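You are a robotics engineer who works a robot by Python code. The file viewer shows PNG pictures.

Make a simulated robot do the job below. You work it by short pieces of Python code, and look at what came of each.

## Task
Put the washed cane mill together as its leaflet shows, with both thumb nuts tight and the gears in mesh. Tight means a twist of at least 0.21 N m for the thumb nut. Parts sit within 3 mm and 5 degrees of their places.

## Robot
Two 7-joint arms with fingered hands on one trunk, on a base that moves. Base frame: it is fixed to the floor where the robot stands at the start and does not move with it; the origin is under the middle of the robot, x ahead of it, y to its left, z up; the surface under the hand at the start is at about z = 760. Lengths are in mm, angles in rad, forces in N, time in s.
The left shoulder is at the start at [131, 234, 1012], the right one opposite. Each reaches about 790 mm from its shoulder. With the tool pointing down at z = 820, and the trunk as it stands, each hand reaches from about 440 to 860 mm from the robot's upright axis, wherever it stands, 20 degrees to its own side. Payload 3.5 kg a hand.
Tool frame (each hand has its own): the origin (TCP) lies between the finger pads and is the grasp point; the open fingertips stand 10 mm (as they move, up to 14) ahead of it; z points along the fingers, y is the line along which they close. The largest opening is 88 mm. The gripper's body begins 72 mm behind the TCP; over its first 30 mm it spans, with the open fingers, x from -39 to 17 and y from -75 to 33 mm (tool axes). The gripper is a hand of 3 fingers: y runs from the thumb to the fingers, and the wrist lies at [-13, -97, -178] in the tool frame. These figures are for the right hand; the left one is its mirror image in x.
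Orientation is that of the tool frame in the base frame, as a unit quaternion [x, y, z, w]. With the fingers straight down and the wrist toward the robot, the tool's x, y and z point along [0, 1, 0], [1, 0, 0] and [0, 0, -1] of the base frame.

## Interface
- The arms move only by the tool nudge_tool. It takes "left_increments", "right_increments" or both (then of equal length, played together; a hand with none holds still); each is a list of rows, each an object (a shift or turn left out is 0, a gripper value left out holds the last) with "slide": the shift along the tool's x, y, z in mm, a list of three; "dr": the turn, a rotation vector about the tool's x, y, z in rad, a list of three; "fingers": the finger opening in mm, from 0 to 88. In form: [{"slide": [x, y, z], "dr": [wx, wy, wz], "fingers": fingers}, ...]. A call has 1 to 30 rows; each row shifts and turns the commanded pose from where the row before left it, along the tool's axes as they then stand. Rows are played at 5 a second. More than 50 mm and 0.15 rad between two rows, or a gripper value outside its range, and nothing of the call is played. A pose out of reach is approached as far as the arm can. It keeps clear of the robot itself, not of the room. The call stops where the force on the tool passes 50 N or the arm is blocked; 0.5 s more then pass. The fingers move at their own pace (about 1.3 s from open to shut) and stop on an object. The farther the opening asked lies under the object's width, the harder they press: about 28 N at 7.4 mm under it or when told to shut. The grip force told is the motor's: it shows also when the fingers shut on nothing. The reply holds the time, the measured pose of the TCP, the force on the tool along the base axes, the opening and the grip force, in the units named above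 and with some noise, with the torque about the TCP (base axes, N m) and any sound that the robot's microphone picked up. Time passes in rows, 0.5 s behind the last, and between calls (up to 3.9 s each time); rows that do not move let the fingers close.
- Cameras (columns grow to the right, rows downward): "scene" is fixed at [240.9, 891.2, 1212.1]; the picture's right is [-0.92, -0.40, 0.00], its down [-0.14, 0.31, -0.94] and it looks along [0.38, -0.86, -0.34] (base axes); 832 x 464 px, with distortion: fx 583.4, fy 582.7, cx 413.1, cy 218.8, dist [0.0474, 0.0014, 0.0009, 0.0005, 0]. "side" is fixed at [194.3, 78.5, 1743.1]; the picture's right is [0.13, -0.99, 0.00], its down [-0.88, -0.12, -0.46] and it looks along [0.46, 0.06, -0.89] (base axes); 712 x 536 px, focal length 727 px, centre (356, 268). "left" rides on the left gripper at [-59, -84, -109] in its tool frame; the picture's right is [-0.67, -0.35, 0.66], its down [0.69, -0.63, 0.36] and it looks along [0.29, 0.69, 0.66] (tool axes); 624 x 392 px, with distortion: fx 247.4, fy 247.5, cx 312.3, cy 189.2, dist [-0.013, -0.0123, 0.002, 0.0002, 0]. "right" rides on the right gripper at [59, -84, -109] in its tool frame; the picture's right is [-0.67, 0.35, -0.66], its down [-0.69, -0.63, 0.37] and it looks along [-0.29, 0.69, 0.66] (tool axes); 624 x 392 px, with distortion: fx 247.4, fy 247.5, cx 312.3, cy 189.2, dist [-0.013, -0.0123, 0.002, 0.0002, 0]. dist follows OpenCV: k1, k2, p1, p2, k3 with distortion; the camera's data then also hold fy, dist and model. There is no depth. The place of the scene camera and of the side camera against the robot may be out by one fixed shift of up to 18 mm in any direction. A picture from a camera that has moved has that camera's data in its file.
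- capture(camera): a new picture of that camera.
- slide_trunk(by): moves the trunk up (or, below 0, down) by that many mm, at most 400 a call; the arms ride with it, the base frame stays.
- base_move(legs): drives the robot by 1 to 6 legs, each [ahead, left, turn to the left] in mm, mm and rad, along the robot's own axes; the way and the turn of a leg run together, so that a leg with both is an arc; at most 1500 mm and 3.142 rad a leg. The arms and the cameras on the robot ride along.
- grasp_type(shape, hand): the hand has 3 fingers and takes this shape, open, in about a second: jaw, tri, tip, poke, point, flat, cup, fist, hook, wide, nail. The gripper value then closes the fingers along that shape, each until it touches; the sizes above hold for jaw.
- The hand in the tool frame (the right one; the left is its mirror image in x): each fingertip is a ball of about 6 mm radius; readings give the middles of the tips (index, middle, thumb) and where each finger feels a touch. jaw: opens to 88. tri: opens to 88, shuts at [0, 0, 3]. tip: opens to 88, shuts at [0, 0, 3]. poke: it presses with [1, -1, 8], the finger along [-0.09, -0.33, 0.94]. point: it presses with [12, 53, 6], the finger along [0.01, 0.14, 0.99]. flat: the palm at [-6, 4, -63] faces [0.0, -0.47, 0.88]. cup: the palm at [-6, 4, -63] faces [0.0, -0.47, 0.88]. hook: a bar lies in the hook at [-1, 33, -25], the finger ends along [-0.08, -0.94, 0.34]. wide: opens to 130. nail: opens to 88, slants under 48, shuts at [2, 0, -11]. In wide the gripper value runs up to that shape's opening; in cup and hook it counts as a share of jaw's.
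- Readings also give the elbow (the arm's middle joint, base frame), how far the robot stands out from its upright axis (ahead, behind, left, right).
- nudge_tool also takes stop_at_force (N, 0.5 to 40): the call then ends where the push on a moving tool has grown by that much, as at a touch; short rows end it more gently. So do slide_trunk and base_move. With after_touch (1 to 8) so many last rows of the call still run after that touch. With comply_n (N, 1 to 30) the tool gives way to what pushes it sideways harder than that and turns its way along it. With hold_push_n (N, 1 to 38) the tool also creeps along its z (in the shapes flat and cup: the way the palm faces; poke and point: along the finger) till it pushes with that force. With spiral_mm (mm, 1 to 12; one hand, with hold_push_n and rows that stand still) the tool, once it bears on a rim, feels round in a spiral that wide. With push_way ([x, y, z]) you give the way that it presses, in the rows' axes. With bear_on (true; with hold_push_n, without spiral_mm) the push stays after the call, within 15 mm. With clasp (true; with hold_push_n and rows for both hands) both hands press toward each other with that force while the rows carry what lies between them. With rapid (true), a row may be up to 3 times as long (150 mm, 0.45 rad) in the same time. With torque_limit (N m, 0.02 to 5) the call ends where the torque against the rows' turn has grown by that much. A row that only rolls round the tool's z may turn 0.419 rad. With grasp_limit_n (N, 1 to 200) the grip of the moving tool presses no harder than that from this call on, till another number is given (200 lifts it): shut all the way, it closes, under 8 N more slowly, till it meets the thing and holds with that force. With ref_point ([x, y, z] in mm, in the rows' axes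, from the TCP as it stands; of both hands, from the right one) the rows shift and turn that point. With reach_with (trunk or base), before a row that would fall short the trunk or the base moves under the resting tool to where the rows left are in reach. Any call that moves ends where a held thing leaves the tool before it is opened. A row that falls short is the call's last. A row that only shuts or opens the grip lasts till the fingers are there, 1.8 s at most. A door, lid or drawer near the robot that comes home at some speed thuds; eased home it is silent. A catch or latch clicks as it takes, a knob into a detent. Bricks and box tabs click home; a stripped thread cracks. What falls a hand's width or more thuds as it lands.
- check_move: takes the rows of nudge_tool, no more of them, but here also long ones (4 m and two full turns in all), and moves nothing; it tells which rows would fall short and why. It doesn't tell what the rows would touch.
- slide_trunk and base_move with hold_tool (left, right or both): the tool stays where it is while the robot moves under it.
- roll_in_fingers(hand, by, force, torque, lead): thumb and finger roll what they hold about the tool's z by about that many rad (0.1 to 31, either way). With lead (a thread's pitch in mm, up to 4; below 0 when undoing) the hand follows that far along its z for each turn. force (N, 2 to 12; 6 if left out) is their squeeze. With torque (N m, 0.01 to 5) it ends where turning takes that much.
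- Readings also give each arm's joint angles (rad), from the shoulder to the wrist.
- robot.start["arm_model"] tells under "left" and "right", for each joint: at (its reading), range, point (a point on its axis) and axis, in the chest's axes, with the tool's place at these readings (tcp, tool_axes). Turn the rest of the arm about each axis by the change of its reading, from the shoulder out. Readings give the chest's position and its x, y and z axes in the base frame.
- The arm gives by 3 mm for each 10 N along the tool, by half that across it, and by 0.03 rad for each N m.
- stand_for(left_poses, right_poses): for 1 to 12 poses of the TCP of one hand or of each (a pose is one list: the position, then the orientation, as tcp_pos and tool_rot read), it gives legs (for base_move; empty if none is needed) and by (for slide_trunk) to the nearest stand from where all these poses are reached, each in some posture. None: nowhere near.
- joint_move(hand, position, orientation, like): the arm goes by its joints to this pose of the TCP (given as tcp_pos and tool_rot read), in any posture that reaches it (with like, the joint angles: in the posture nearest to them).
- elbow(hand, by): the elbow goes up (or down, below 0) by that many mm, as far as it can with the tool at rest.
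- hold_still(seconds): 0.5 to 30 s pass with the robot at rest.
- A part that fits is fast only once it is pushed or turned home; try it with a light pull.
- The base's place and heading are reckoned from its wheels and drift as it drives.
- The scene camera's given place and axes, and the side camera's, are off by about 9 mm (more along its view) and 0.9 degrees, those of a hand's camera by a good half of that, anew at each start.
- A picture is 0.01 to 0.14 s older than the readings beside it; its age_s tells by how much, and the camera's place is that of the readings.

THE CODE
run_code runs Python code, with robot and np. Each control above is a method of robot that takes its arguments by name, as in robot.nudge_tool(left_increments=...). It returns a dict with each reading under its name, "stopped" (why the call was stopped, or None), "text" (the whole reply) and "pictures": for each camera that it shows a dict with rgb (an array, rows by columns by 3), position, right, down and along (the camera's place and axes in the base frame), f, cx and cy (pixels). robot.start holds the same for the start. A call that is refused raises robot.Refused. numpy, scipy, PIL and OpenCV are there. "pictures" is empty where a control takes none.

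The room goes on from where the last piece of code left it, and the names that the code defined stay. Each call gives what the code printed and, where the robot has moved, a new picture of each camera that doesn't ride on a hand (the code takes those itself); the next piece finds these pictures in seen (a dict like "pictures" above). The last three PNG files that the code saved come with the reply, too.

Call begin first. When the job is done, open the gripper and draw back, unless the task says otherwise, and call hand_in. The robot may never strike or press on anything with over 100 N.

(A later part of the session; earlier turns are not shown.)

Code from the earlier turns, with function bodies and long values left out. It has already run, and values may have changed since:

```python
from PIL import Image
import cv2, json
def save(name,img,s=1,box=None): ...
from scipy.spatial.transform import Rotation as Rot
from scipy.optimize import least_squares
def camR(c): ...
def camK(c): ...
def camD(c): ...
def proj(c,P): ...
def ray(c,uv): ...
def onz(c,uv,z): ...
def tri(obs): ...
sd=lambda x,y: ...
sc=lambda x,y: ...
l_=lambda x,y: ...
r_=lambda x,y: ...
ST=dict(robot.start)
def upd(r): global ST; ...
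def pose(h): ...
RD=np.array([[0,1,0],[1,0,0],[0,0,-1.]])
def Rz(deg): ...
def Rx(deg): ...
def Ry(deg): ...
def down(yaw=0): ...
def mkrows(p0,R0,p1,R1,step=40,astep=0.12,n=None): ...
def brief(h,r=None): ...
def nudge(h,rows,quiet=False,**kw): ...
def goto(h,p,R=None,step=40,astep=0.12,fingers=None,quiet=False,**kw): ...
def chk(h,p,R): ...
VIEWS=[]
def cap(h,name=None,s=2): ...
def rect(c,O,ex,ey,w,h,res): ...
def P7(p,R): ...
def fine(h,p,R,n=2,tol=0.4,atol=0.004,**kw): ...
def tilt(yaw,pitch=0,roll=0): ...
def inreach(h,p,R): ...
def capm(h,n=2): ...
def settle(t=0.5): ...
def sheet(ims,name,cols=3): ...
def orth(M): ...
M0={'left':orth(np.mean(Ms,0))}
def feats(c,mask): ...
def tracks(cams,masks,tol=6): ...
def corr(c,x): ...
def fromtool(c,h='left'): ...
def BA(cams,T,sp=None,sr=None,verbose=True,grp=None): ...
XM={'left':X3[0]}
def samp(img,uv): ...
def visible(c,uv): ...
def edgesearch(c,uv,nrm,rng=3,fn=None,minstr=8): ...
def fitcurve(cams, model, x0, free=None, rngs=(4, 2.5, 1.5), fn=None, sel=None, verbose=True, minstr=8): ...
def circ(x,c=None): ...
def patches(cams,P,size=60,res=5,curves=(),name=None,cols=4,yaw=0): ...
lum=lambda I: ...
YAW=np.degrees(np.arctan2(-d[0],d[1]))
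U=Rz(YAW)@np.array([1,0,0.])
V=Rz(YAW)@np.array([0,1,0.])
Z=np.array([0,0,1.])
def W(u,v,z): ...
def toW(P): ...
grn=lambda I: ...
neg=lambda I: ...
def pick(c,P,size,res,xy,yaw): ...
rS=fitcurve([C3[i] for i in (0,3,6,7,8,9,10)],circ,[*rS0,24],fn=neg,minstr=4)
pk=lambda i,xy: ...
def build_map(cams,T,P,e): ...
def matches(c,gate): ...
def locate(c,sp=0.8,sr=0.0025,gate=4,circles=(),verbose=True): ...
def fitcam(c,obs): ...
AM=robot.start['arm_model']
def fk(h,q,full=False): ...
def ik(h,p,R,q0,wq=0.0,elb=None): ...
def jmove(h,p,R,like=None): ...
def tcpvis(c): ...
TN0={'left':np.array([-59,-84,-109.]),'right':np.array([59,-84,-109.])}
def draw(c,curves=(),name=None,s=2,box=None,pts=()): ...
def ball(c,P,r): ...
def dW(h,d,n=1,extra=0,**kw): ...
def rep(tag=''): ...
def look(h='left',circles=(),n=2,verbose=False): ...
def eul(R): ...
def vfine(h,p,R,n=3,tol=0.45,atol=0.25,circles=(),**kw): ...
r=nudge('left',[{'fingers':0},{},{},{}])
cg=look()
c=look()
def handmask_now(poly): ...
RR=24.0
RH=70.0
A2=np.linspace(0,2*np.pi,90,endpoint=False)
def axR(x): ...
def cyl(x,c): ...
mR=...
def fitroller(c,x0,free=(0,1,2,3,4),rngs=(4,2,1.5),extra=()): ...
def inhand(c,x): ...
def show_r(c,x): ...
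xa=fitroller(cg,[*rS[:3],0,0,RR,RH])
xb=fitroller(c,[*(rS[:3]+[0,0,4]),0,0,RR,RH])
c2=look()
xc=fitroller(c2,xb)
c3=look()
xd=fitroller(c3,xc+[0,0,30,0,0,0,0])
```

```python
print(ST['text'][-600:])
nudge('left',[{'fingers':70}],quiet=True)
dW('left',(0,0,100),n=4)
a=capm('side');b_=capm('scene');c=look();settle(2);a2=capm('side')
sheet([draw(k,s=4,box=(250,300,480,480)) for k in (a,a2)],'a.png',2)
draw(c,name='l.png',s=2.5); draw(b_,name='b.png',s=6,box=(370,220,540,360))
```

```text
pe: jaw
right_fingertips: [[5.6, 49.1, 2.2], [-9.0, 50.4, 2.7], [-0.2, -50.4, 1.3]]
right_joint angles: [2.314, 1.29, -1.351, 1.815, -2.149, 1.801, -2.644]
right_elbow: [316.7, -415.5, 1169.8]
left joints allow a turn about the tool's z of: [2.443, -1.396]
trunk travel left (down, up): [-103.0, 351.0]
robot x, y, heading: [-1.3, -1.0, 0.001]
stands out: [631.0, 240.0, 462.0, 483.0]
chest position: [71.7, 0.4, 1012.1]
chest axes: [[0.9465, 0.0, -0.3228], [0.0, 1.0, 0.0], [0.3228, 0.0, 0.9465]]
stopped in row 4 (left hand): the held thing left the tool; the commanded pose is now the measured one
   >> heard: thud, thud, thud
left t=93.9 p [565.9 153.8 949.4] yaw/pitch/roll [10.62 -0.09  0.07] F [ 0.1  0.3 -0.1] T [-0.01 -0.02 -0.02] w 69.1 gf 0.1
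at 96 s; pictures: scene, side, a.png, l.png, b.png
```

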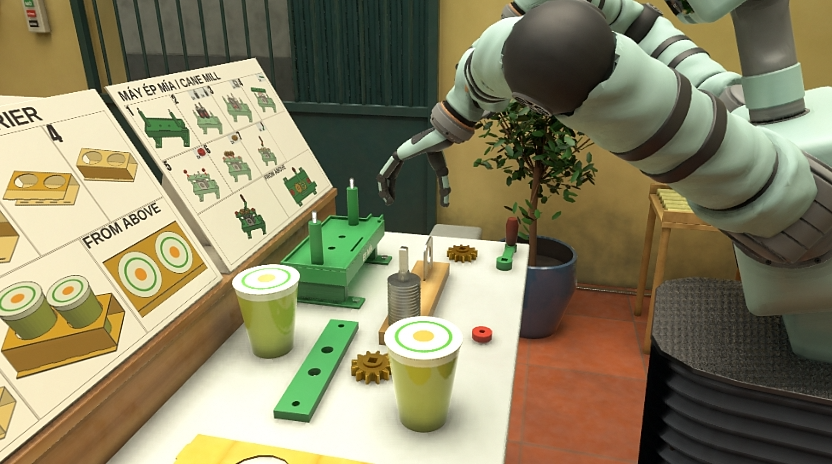

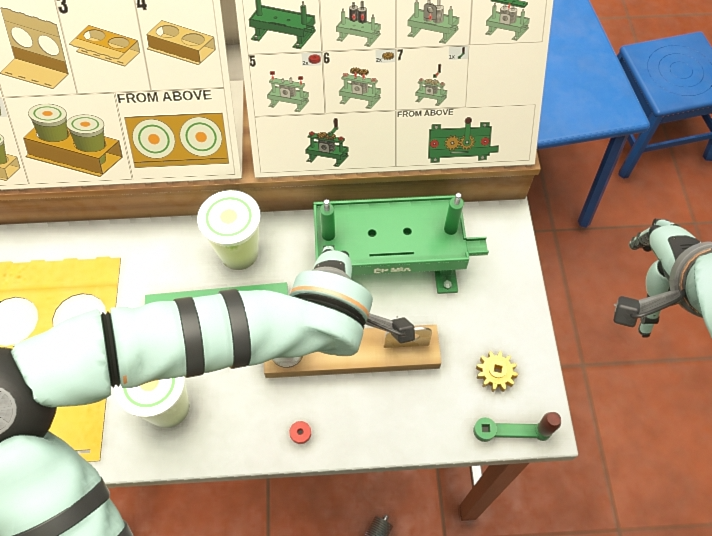

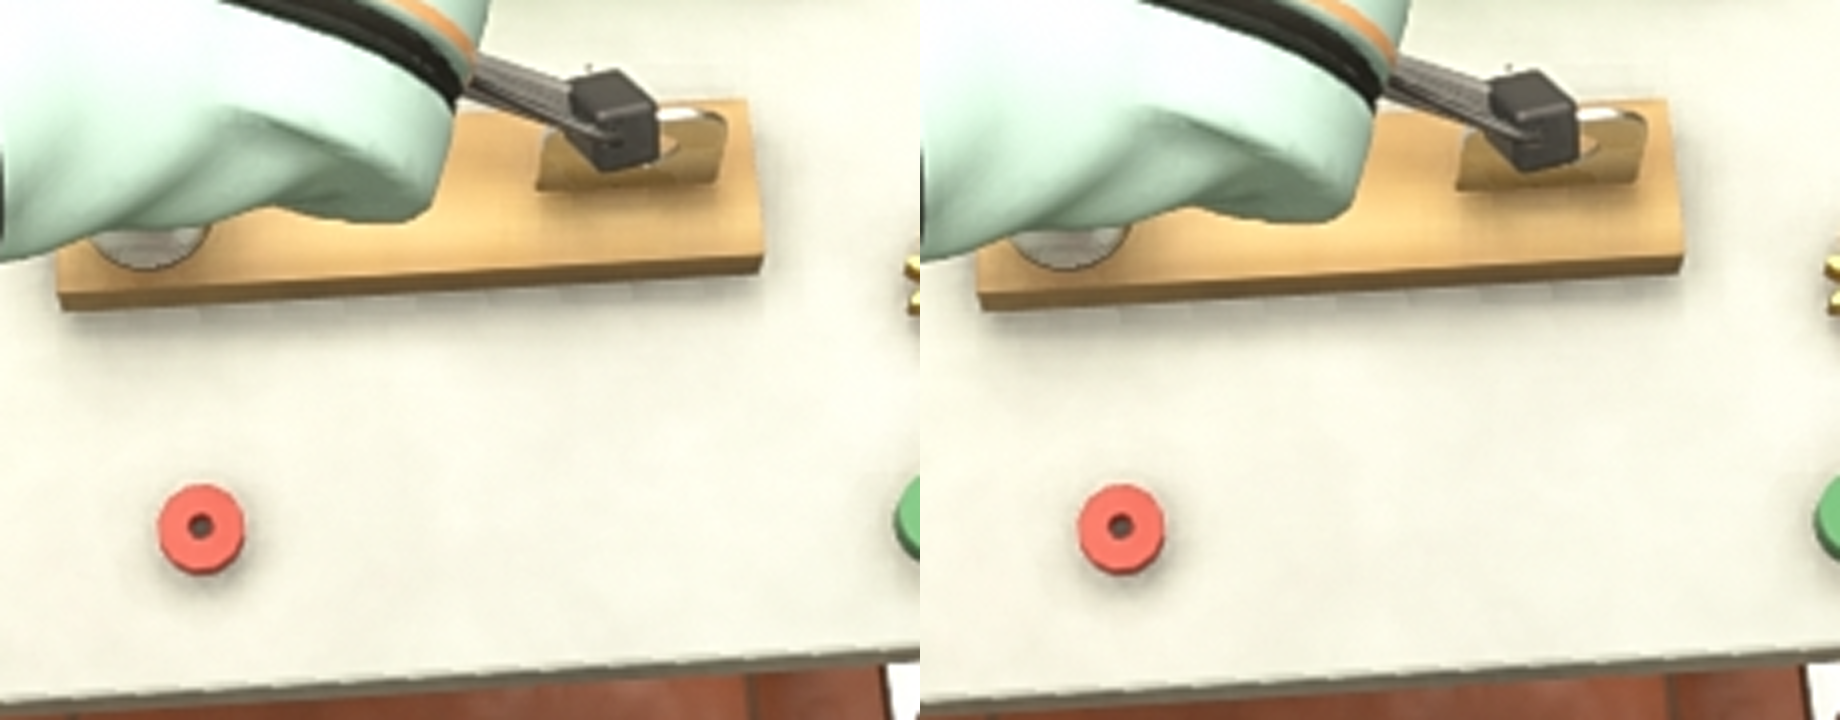

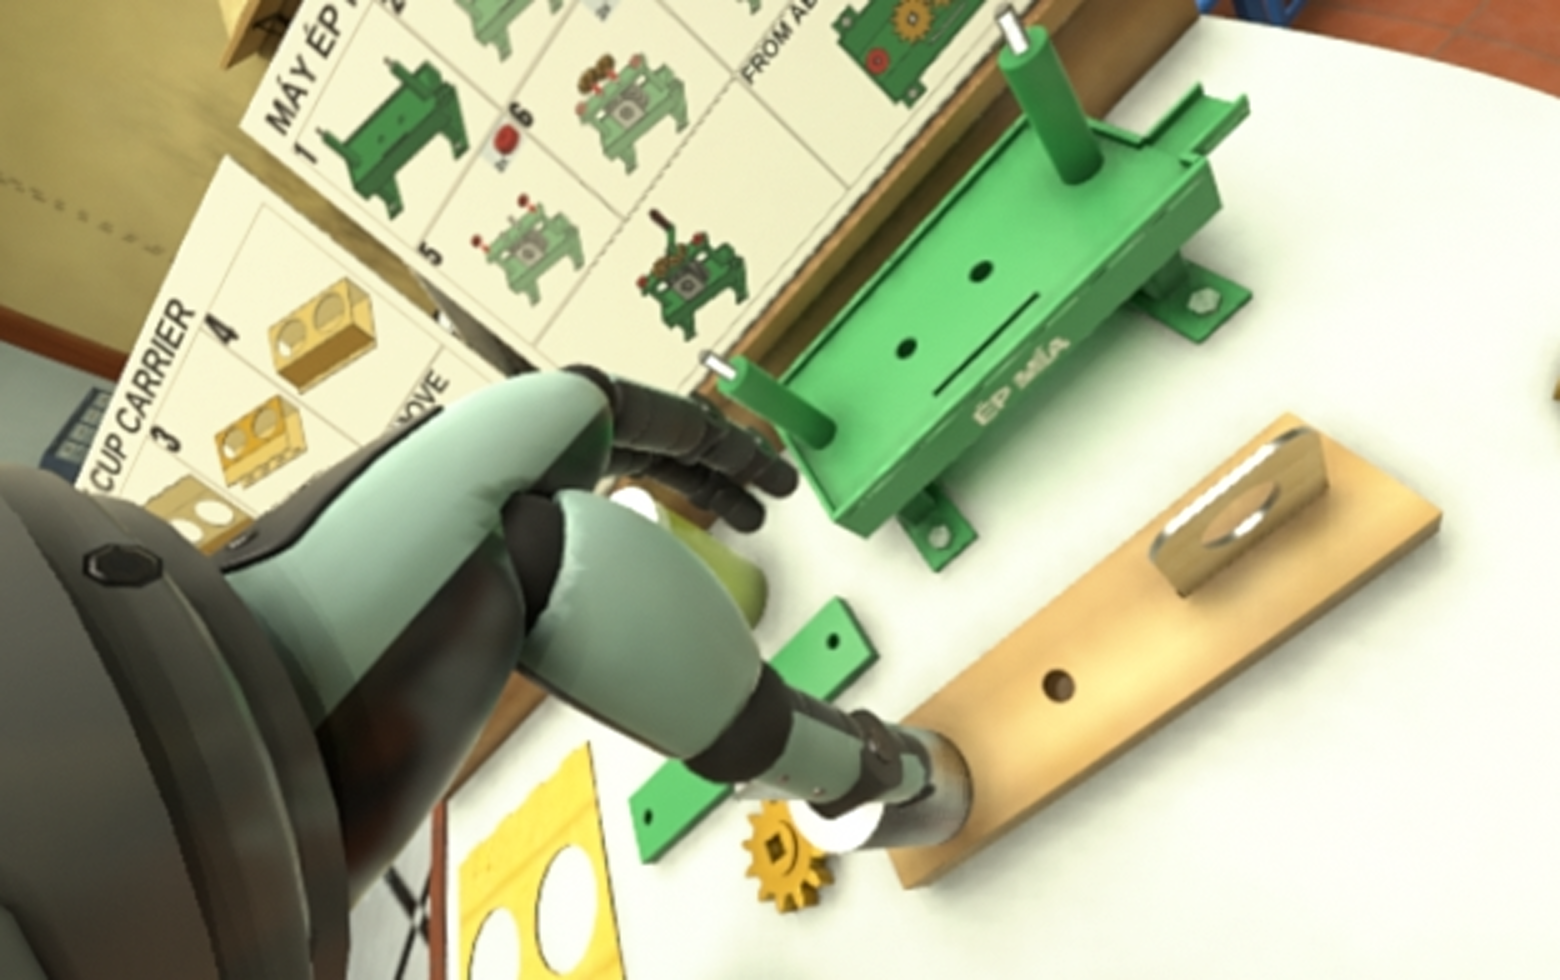

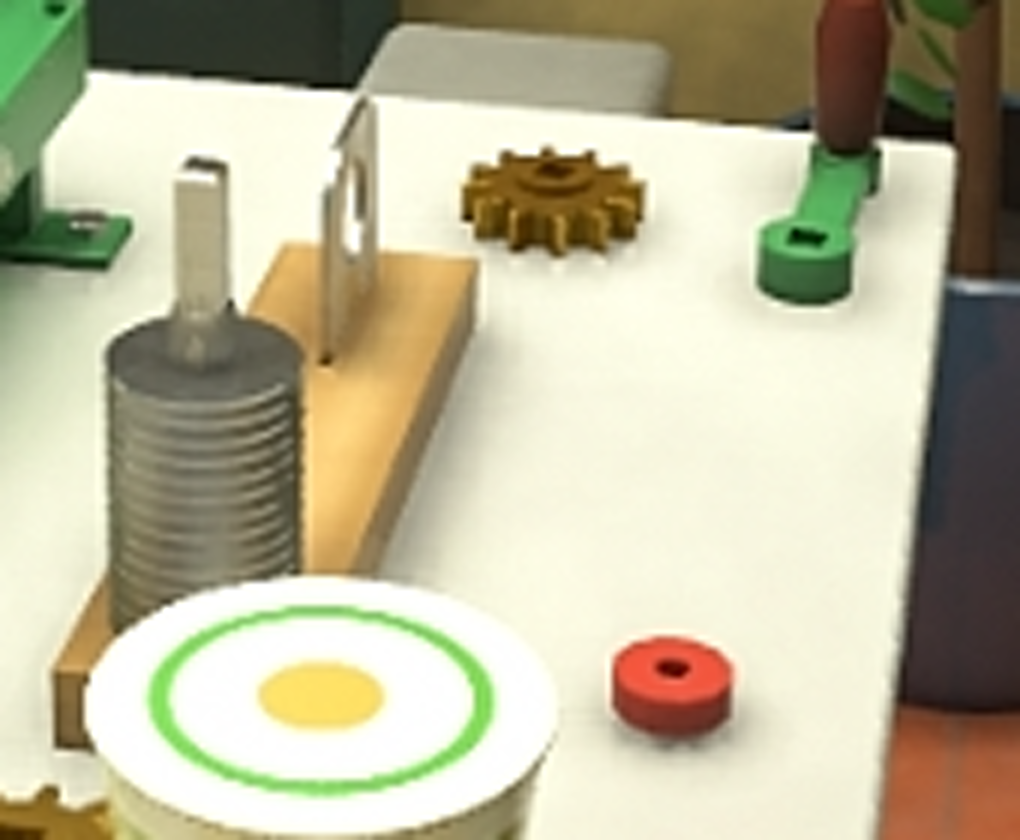

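```python
sdc=corr(a2,XM['side']); pr=onz(sdc,(380,527),24); print('roller about',pr)
draw(a2,name='a.png',s=5,box=(280,440,520,536))
for z in (20,60,100,150,200,250):
  for R,nm in ((RD,'down'),(tilt(0,25,0),'pitched')):
    print(z,nm,robot.stand_for(left_poses=[P7([pr[0],pr[1],z],R)])['text'].replace('\n',' '))
print(robot.check_move(right_increments=mkrows(*pose('right'),np.array([300,-350,30.]),RD,200,.2))['text'])
p=[430,150,960];R=tilt(11,25,0)
if inreach('left',p,R):
    goto('left',p,R); c=capm('left'); draw(c,name='l.png',s=2.5)
```

```text
roller about [444.32  59.03  24.  ]
20 down legs: None by: None
20 pitched legs: None by: None
60 down legs: None by: None
60 pitched legs: None by: None
100 down legs: None by: None
100 pitched legs: None by: None
150 down legs: None by: None
150 pitched legs: [[75.0, -75.0, 0.0], [0.0, 0.0, -0.262]] by: -100.0
200 down legs: [[75.0, -75.0, 0.0], [0.0, 0.0, -0.262]] by: -100.0
200 pitched legs: [[150.0, -150.0, 0.0], [0.0, 0.0, -0.262]] by: -100.0
250 down legs: [[75.0, -75.0, 0.0]] by: -100.0
250 pitched legs: [[75.0, -75.0, 0.0]] by: -100.0
right hand would fall short: row 2, 3, 4, 5, 6 (row 2: joint 5 at its end (1 is at the shoulder); short by 25.0 mm and 0.0 rad; no clear posture reaches the last pose from here; with reach_with the robot looks for a place from which the rows are in reach)
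right fingertips at the last pose, as now bent (base frame): [[352.0, -345.0, 28.0], [353.0, -359.0, 27.0], [253.0, -350.0, 28.0]]
left t=97.1 p [430.5 150.2 961.2] yaw/pitch/roll [10.78 24.81 -0.45] F [0.6 0.3 0.3] T [0.01 0.01 0.01] w 69.1 gf 0.1
at 97 s; pictures: scene, side, a.png, l.png
```

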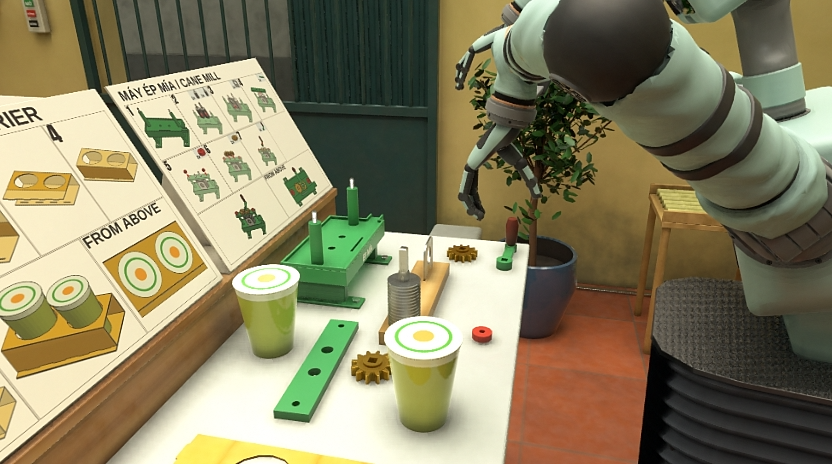

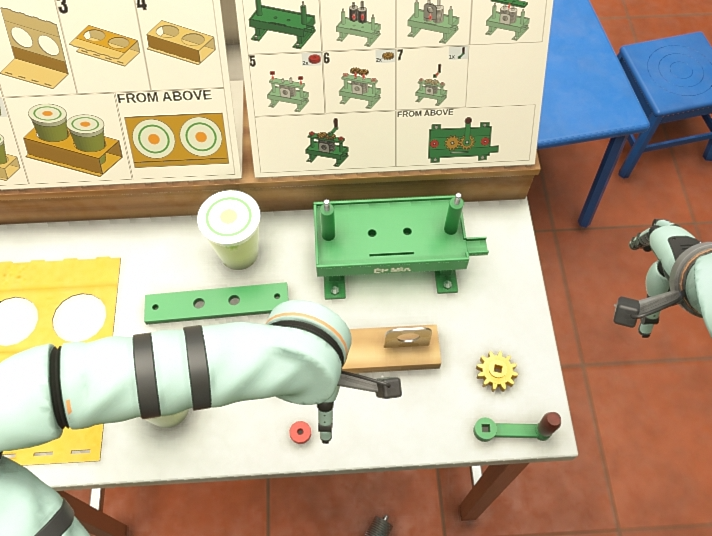

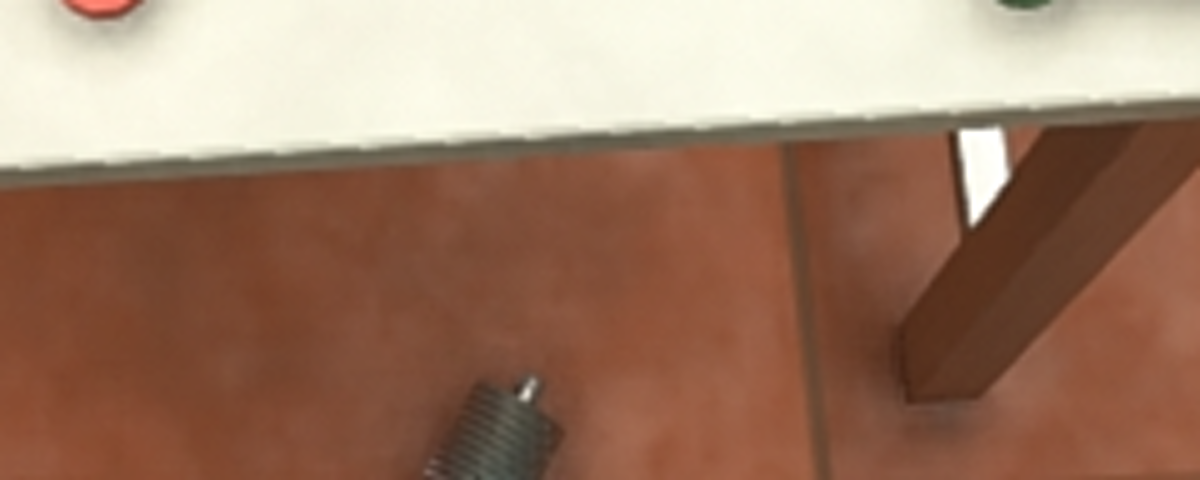

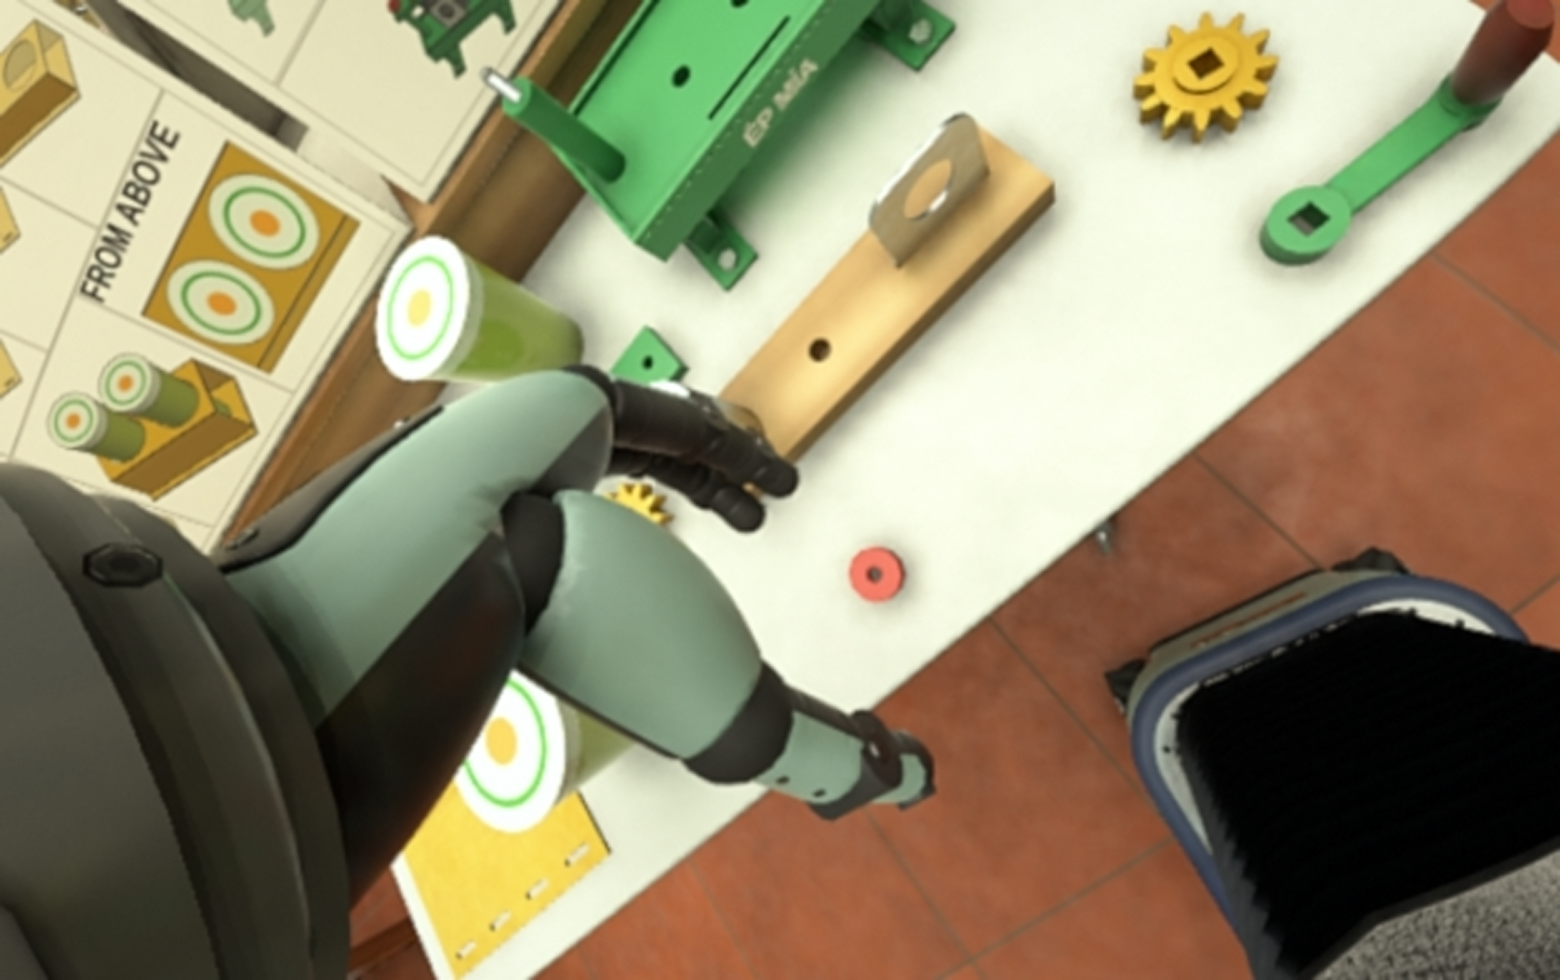

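```python
ims=[]
for p,e in [([330,260,900],(0,25,0)),([330,330,900],(-35,25,0))]:
    R=tilt(*e)
    if inreach('left',p,R):
        goto('left',p,R); print(ST['left_elbow']); c=capm('left'); ims.append(draw(c,s=2))
for p,e in [([380,-300,950],(20,25,0))]:
    R=tilt(*e)
    if inreach('right',p,R):
        goto('right',p,R); print(ST['right_elbow']); c=capm('right'); ims.append(draw(c,s=2))
for k,i in enumerate(ims): Image.fromarray(i).save('v%d.png'%k)
```

```text
NOT [330, 260, 900] left hand would fall short: row 3 (row 3: joint 4, 5 at its end (1 is at the shoulder); short by 28.0 mm and 0.035 rad; another posture of the arm reaches the last pose; with reach_with the robot looks for a place from which the rows are in reach)
left t=99.1 p [330.9 329.9 899.3] yaw/pitch/roll [-35.05  25.06   0.14] F [ 0.3  0.  -0.3] T [ 0.01 -0.01  0.01] w 69.1 gf 0.0  
[101.0, 528.1, 1075.9]
NOT [380, -300, 950] right hand would fall short: row 4, 5 (row 4: joint 7 at its end (1 is at the shoulder); short by 4.0 mm and 0.017 rad; another posture of the arm reaches the last pose; with reach_with the robot looks for a place from which the rows are in reach)
at 99 s; pictures: scene, side, v0.png
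```

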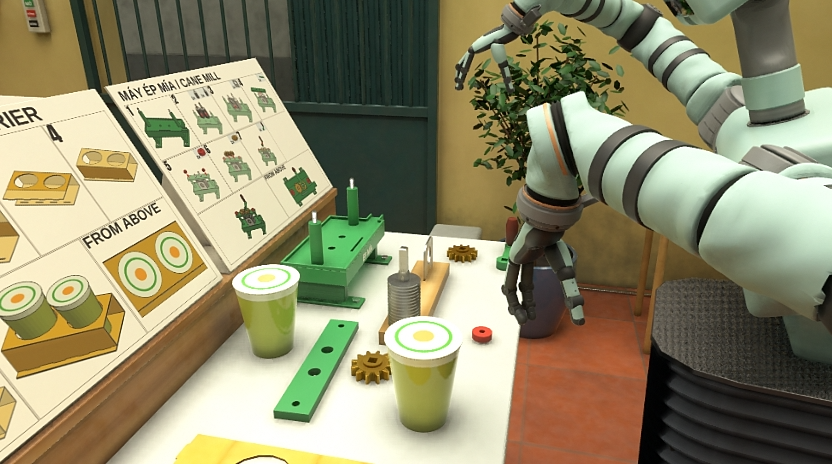

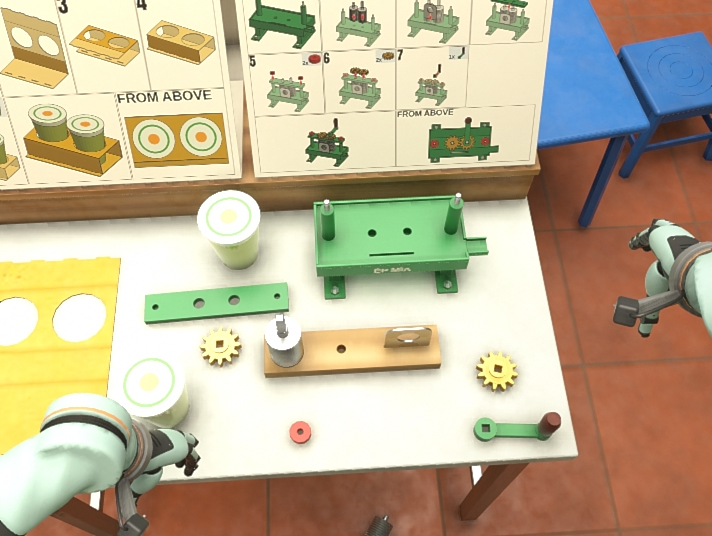

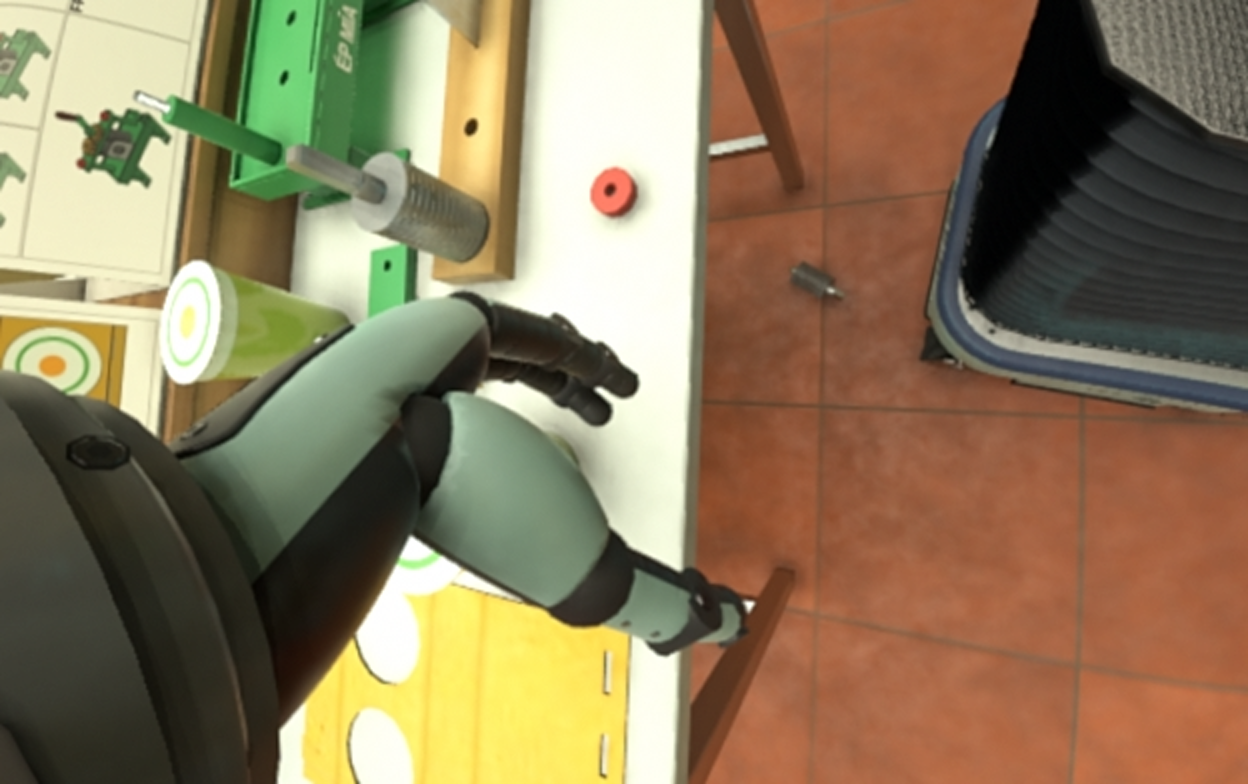

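```python
goto('left',[320,340,1020],tilt(-35,25,0))
ims=[]
def camdir(h,R,px):
    n={'position':np.zeros(3),'right':M0[h][:,0],'down':M0[h][:,1],'along':M0[h][:,2],'f':247.4,'cx':312.3,'cy':189.2}
    return R@ray(n,px)
for p,e in [([300,520,1020],(-35,45,0)),([200,600,1000],(0,60,20))]:
    R=tilt(*e)
    if inreach('left',p,R):
        goto('left',p,R); print(ST['left_elbow']); c=capm('left'); ims.append(draw(c,s=2))
for p,e in [([420,-380,1000],(0,25,0)),([300,-480,1000],(0,50,0)),([300,-480,1000],(-20,50,-20))]:
    R=tilt(*e)
    if inreach('right',p,R):
        goto('right',p,R); print(ST['right_elbow']); c=capm('right'); ims.append(draw(c,s=2))
if ims: sheet(ims[:2],'a.png',1)
if len(ims)>2: sheet(ims[2:],'b.png',1)
```

```text
left t=100.2 p [ 319.5  339.  1001.9] yaw/pitch/roll [-34.94  25.05   0.17] F [-0.9 -0.3  0. ] T [ 0.02 -0.04 -0.01] w 69.1 gf 0.0  
   >> left hand out of reach, approached as far as the arm can: row 4 (row 4: joint 5 at its end (1 is at the shoulder); short by 19.0 mm and 0.0 rad)
NOT [300, 520, 1020] left hand would fall short: row 1, 2, 3 (row 1: joint 5 at its end (1 is at the shoulder); short by 43.0 mm and 0.087 rad; another posture of the arm reaches the last pose; with reach_with the robot looks for a place from which the rows are in reach)
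NOT [200, 600, 1000] left hand would fall short: row 1, 2, 3 (row 1: joint 5 at its end (1 is at the shoulder); short by 55.0 mm and 0.14 rad; another posture of the arm reaches the last pose; with reach_with the robot looks for a place from which the rows are in reach)
NOT [420, -380, 1000] right hand would fall short: row 4, 5 (row 4: joint 1, 7 at its end (1 is at the shoulder); short by 16.0 mm and 0.035 rad; another posture of the arm reaches the last pose; with reach_with the robot looks for a place from which the rows are in reach)
NOT [300, -480, 1000] right hand would fall short: row 4, 5, 6, 7 (row 4: joint 1, 7 at its end (1 is at the shoulder); short by 59.0 mm and 0.14 rad; another posture of the arm reaches the last pose; with reach_with the robot looks for a place from which the rows are in reach)
NOT [300, -480, 1000] right hand would fall short: row 4, 5, 6, 7 (row 4: joint 1, 7 at its end (1 is at the shoulder); short by 45.0 mm and 0.105 rad; another posture of the arm reaches the last pose; with reach_with the robot looks for a place from which the rows are in reach)
at 100 s; pictures: scene, side
```

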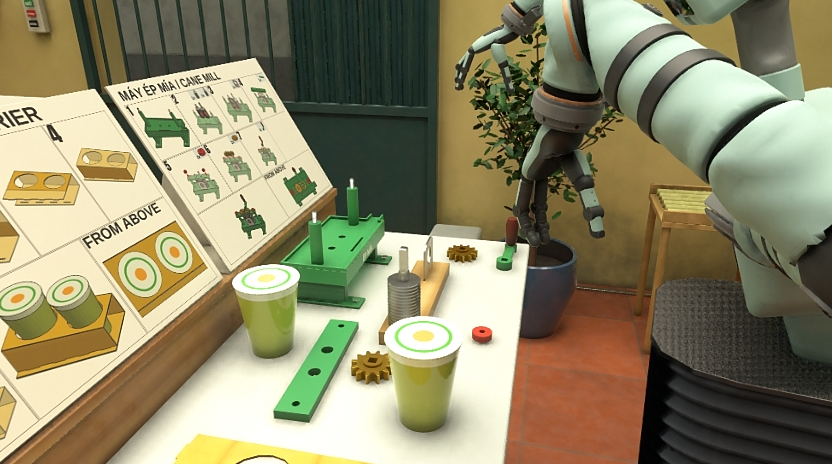

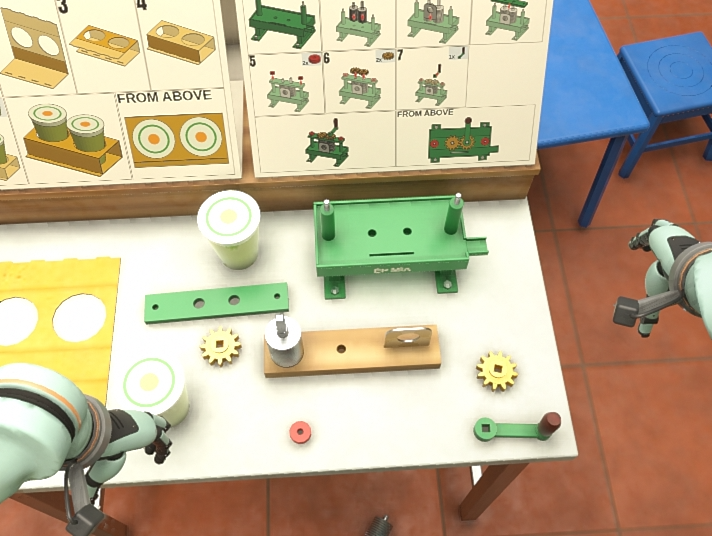

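```python
CAMN={h:corr({'position':TN0[h],'right':M0[h][:,0],'down':M0[h][:,1],'along':M0[h][:,2],'f':247.4,'cx':312.3,'cy':189.2},XM[h]) for h in('left','right')}
def viewpose(h,target,tcp,px=None,q0=None,elb=1000,wp=0.05):
    if px is None: px=(440,170) if h=='left' else (184,170)
    d0=ray(CAMN[h],px); lo,hi=np.array(AM[h]['range']).T
    if q0 is None: q0=np.array(ST[h+'_joint angles'])
    def f(q):
        p,R,ps=fk(h,q,True); d=np.array(target)-(p+R@TN0[h]); d/=np.linalg.norm(d); m=np.minimum(q-lo,hi-q)
        return np.r_[(R@d0-d)*30,(p-tcp)*wp,np.maximum(0,0.5-m)*10,0.5*(q-q0),max(0,elb-ps[3][2])*0.05]
    q=least_squares(f,np.clip(q0,lo+.02,hi-.02),bounds=(lo,hi)).x; p,R,ps=fk(h,q,True)
    return p,orth(R),q,ps
for h,tg,tcp in [('left',[-500,200,0],[200,600,950]),('right',[100,-400,0],[350,-450,950]),('right',[-500,-300,0],[200,-550,950])]:
    p,R,q,ps=viewpose(h,tg,tcp); print(h,p,q,'elbow',ps[3],'wrist',ps[5])
```

```text
left [194.65 610.4  899.17] [ 1.41  2.24 -1.56  1.53  2.74 -2.32  0.88] elbow [  84.7   509.7  1126.62] wrist [ 322.02  653.15 1051.29]
right [ 348.1  -448.93  940.46] [ 0.84  2.13 -0.51  1.88 -2.    2.4  -2.51] elbow [ 139.19 -503.06 1146.4 ] wrist [ 422.29 -457.11 1129.12]
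right [ 210.07 -557.88  915.47] [ 0.63  2.33 -1.02  1.65 -1.91  2.44 -2.53] elbow [ 123.33 -478.95 1183.63] wrist [ 343.25 -614.34 1057.73]
at 100 s; pictures: none, as the robot has not moved
```

```python
def bodypts(h,q):
    p,R,ps=fk(h,q,True); s=-1 if h=='left' else 1
    pts=[(p+R@np.array(v)*1.0,r) for v,r in [((0,55,0),15),((0,-50,0),15),((0,0,0),12),((0,35,-45),25),((0,-35,-55),28),((0,-20,-90),35),((-13*s,-60,-135),50),((59*s,-84,-109),22)]]
    for a,b_,r in((ps[3],ps[5],55),(ps[1],ps[3],58)):
        pts+=[(a+(b_-a)*t,r) for t in np.linspace(0,1,6)]
    return pts
CUPS=[np.array([708,330.]),np.array([462,382.])]
def boxd(P,lo,hi): return np.linalg.norm(np.maximum(0,np.maximum(np.array(lo)-P,P-np.array(hi))))
def clear(P,r):
    w=toW(P); d={'table':boxd(w,(-328,-232,720),(200,900,761)),'mill':boxd(w,(-65,-135,761),(65,110,950)),'rack':boxd(w,(-192,-62,761),(-130,192,902)),'crank':boxd(w,(-320,-215,761),(-260,-90,835))}
    for k,c in enumerate(CUPS): d['cup%d'%k]=np.hypot(max(0,np.linalg.norm(P[:2]-c)-46),max(0,P[2]-872,761-P[2]))
    d['leaf']=max((P-np.array([785,307,855]))@np.array([-0.85,-0.165,0.5]),-w[1]-235,P[2]-1120,700-P[2])
    k=min(d,key=d.get); return d[k]-r,k
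def pathclear(h,q1,q0=None):
    q0=np.array(ST[h+'_joint angles']) if q0 is None else q0
    return min(clear(P,r) for t in np.linspace(0,1,25) for P,r in bodypts(h,q0+(q1-q0)*t))
ims=[]
for h,tg,tcp in [('left',[-500,200,0],[180,600,1010]),('right',[100,-400,0],[350,-450,980]),('right',[-500,-300,0],[200,-550,980])]:
    p,R,q,ps=viewpose(h,tg,tcp); cl=pathclear(h,q); print(h,p,cl)
    if cl[0]>60:
        try: jmove(h,p,R,q)
        except robot.Refused as e: print(e); continue
        c=capm(h); ims.append(draw(c,s=2,name='v%d.png'%len(ims)))
```

```text
left [175.31 621.09 945.25] (np.float64(68.66262358088025), 'cup1')
left t=102.6 p [174.8 621.9 944.8] yaw/pitch/roll [58.39 64.6  31.97] F [-0.1 -0.3  0.4] T [0.05 0.03 0.  ] w 69.1 gf 0.0  
   q [1.115, 2.344, -1.342, 1.499, 2.812, -2.293, 0.824] elbow [72.5, 490.8, 1163.5]
right [ 348.96 -447.76  963.34] (np.float64(182.28406240696924), 'mill')
right t=105.1 p [ 349.2 -448.8  963.6] yaw/pitch/roll [-92.85  32.1  -28.14] F [ 0.2  0.1 -0.9] T [0.04 0.   0.  ] w 87.9 gf 0.2  
   q [0.724, 2.218, -0.41, 1.843, -1.902, 2.361, -2.496] elbow [131.2, -484.8, 1173.5]
right [ 210.66 -560.55  938.49] (np.float64(295.5708049137493), 'crank')
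right t=106.5 p [ 210.9 -560.4  937.6] yaw/pitch/roll [-141.3    12.97  -49.02] F [0.4 0.2 0.2] T [ 0.01 -0.01 -0.02] w 87.9 gf 0.0  
   q [0.532, 2.4, -0.977, 1.613, -1.845, 2.431, -2.536] elbow [126.2, -460.7, 1206.0]
at 106 s; pictures: scene, side, v0.png, v1.png, v2.png
```

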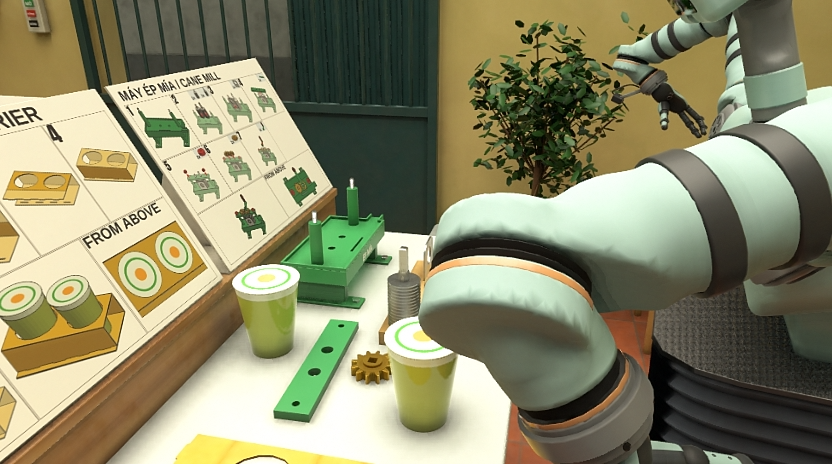

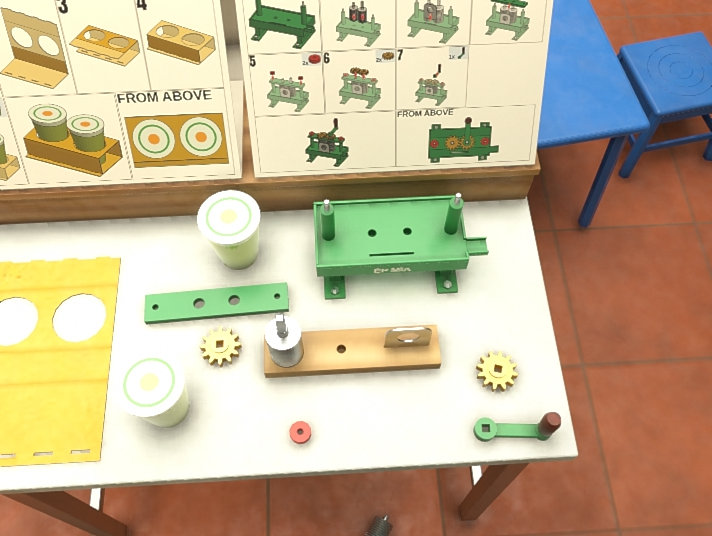

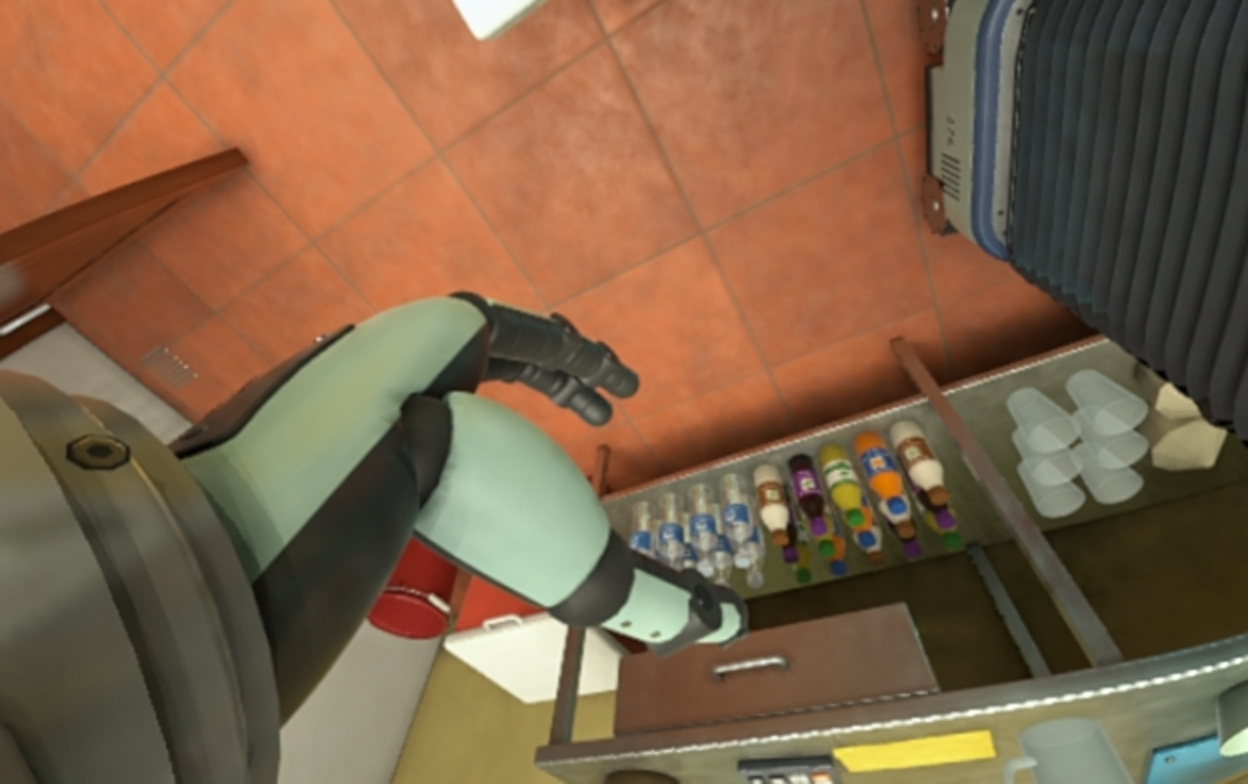

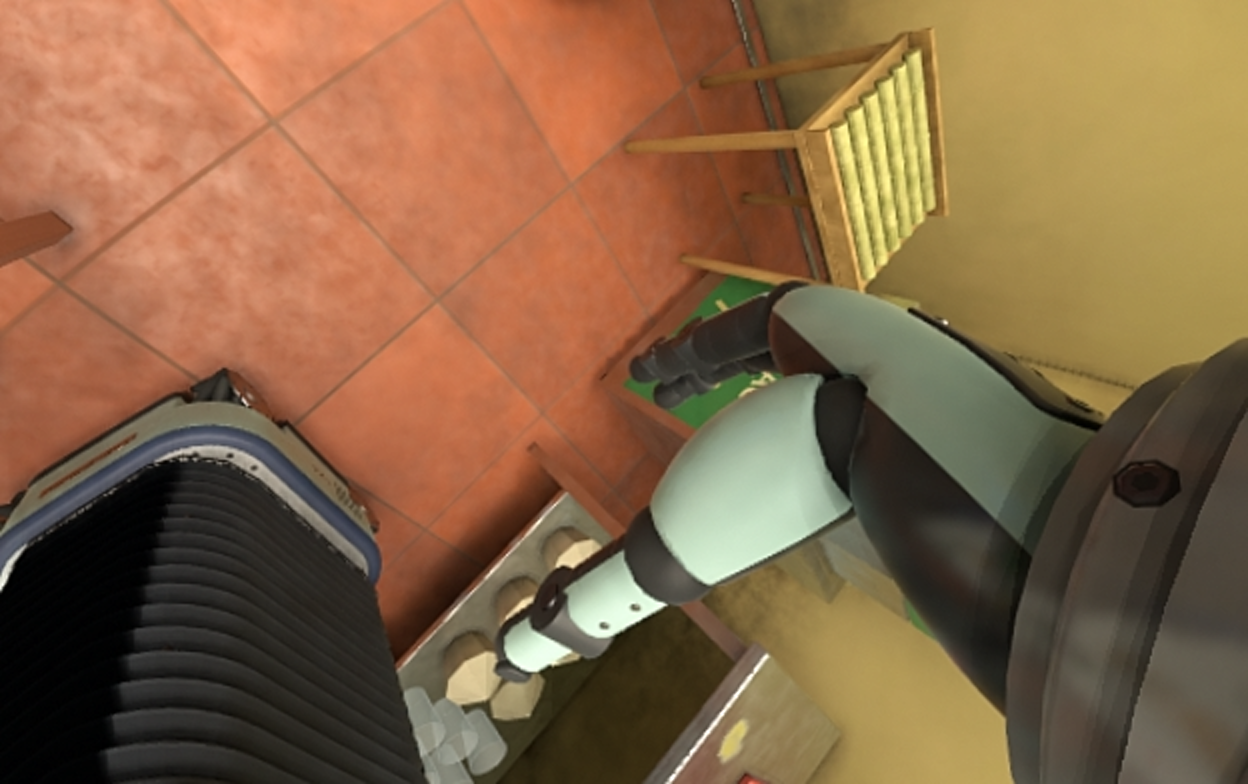

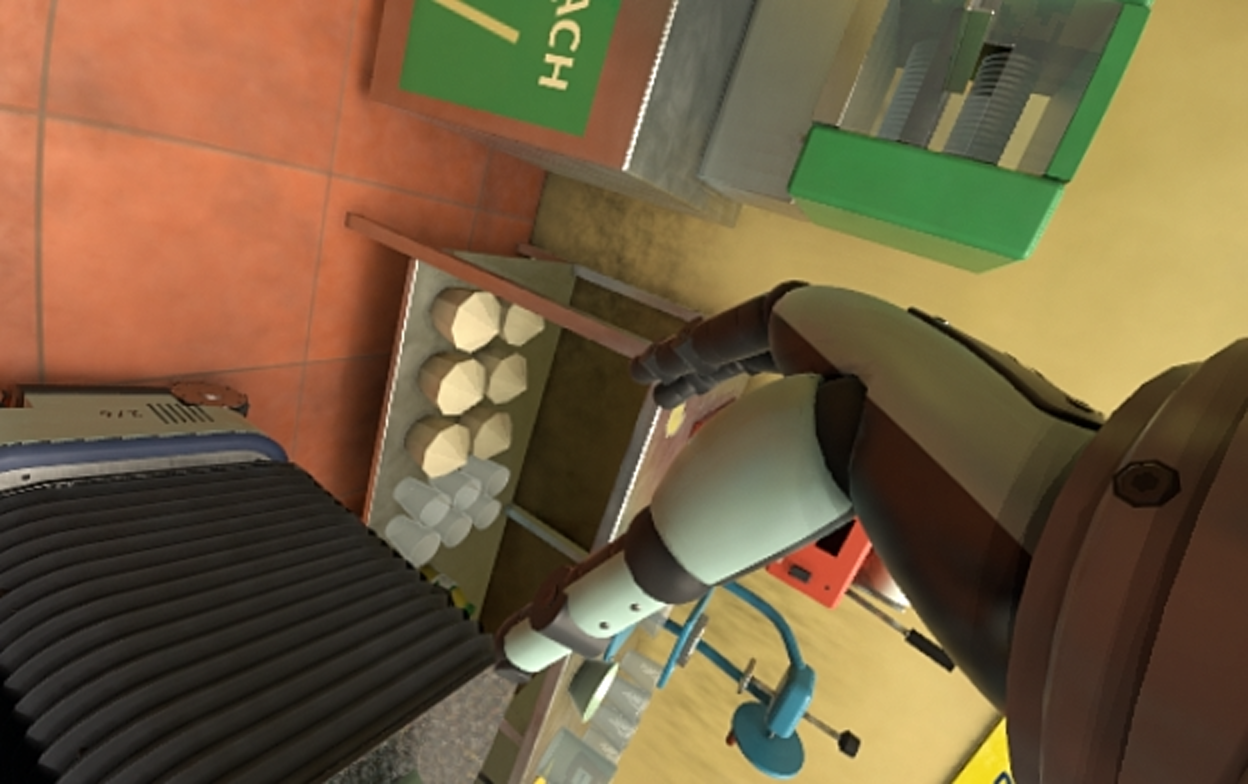

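```python
print('counter legs',onz(VIEWS[-3],(449,171),0),onz(VIEWS[-3],(302,225),0),onz(VIEWS[-2],(266,223),0),'cane rack',onz(VIEWS[-2],(313,74),0),onz(VIEWS[-2],(341,129),0),'table leg',onz(VIEWS[-2],(33,113),0))
ims=[]
for h,tg,tcp in [('right',[600,100,0],[230,-450,600]),('right',[300,100,0],[250,-450,330])]:
    p,R,q,ps=viewpose(h,tg,tcp,elb=0); cl=pathclear(h,q); print(h,p,q,cl,ps[3],ps[5])
    if cl[0]>60:
        try: jmove(h,p,R,q)
        except robot.Refused as e: print(e); continue
        c=capm(h); ims.append(draw(c,s=2.5,name='v%d.png'%len(ims)))
```

```text
counter legs [-506.08  240.17    0.  ] [-665.73 1052.91    0.  ] [-360.84 -549.92    0.  ] cane rack [  184.51 -1114.68     0.  ] [ -150.38 -1181.46     0.  ] table leg [ 489.94 -147.81    0.  ]
right [ 230.57 -451.27  599.6 ] [-0.09  1.65 -1.    1.56 -0.13  1.09 -2.34] (np.float64(315.45615843299953), 'table') [ 108.47 -543.54  998.26] [ 155.34 -596.44  719.76]
right t=109.2 p [ 230.5 -450.9  599.4] yaw/pitch/roll [151.    50.94 -70.71] F [-0.2 -0.3  0.5] T [-0.03  0.03  0.01] w 87.9 gf 0.0  
   q [-0.094, 1.653, -0.997, 1.566, -0.136, 1.096, -2.342] elbow [107.6, -542.2, 998.1]
right [ 233.56 -394.86  405.91] [ 0.35  0.81 -0.91  0.49 -1.23  1.54 -2.55] (np.float64(319.0519772335795), 'crank') [ 151.64 -435.83  774.08] [ 235.43 -557.25  527.53]
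right t=110.9 p [ 234.  -393.7  406. ] yaw/pitch/roll [-176.78   56.23  -69.61] F [ 0.1  1.  -0.8] T [ 0.   -0.01  0.  ] w 87.9 gf 0.1  
   q [0.347, 0.841, -0.958, 0.543, -1.161, 1.501, -2.531] elbow [148.3, -442.7, 774.7]
at 111 s; pictures: scene, side, v0.png, v1.png
```

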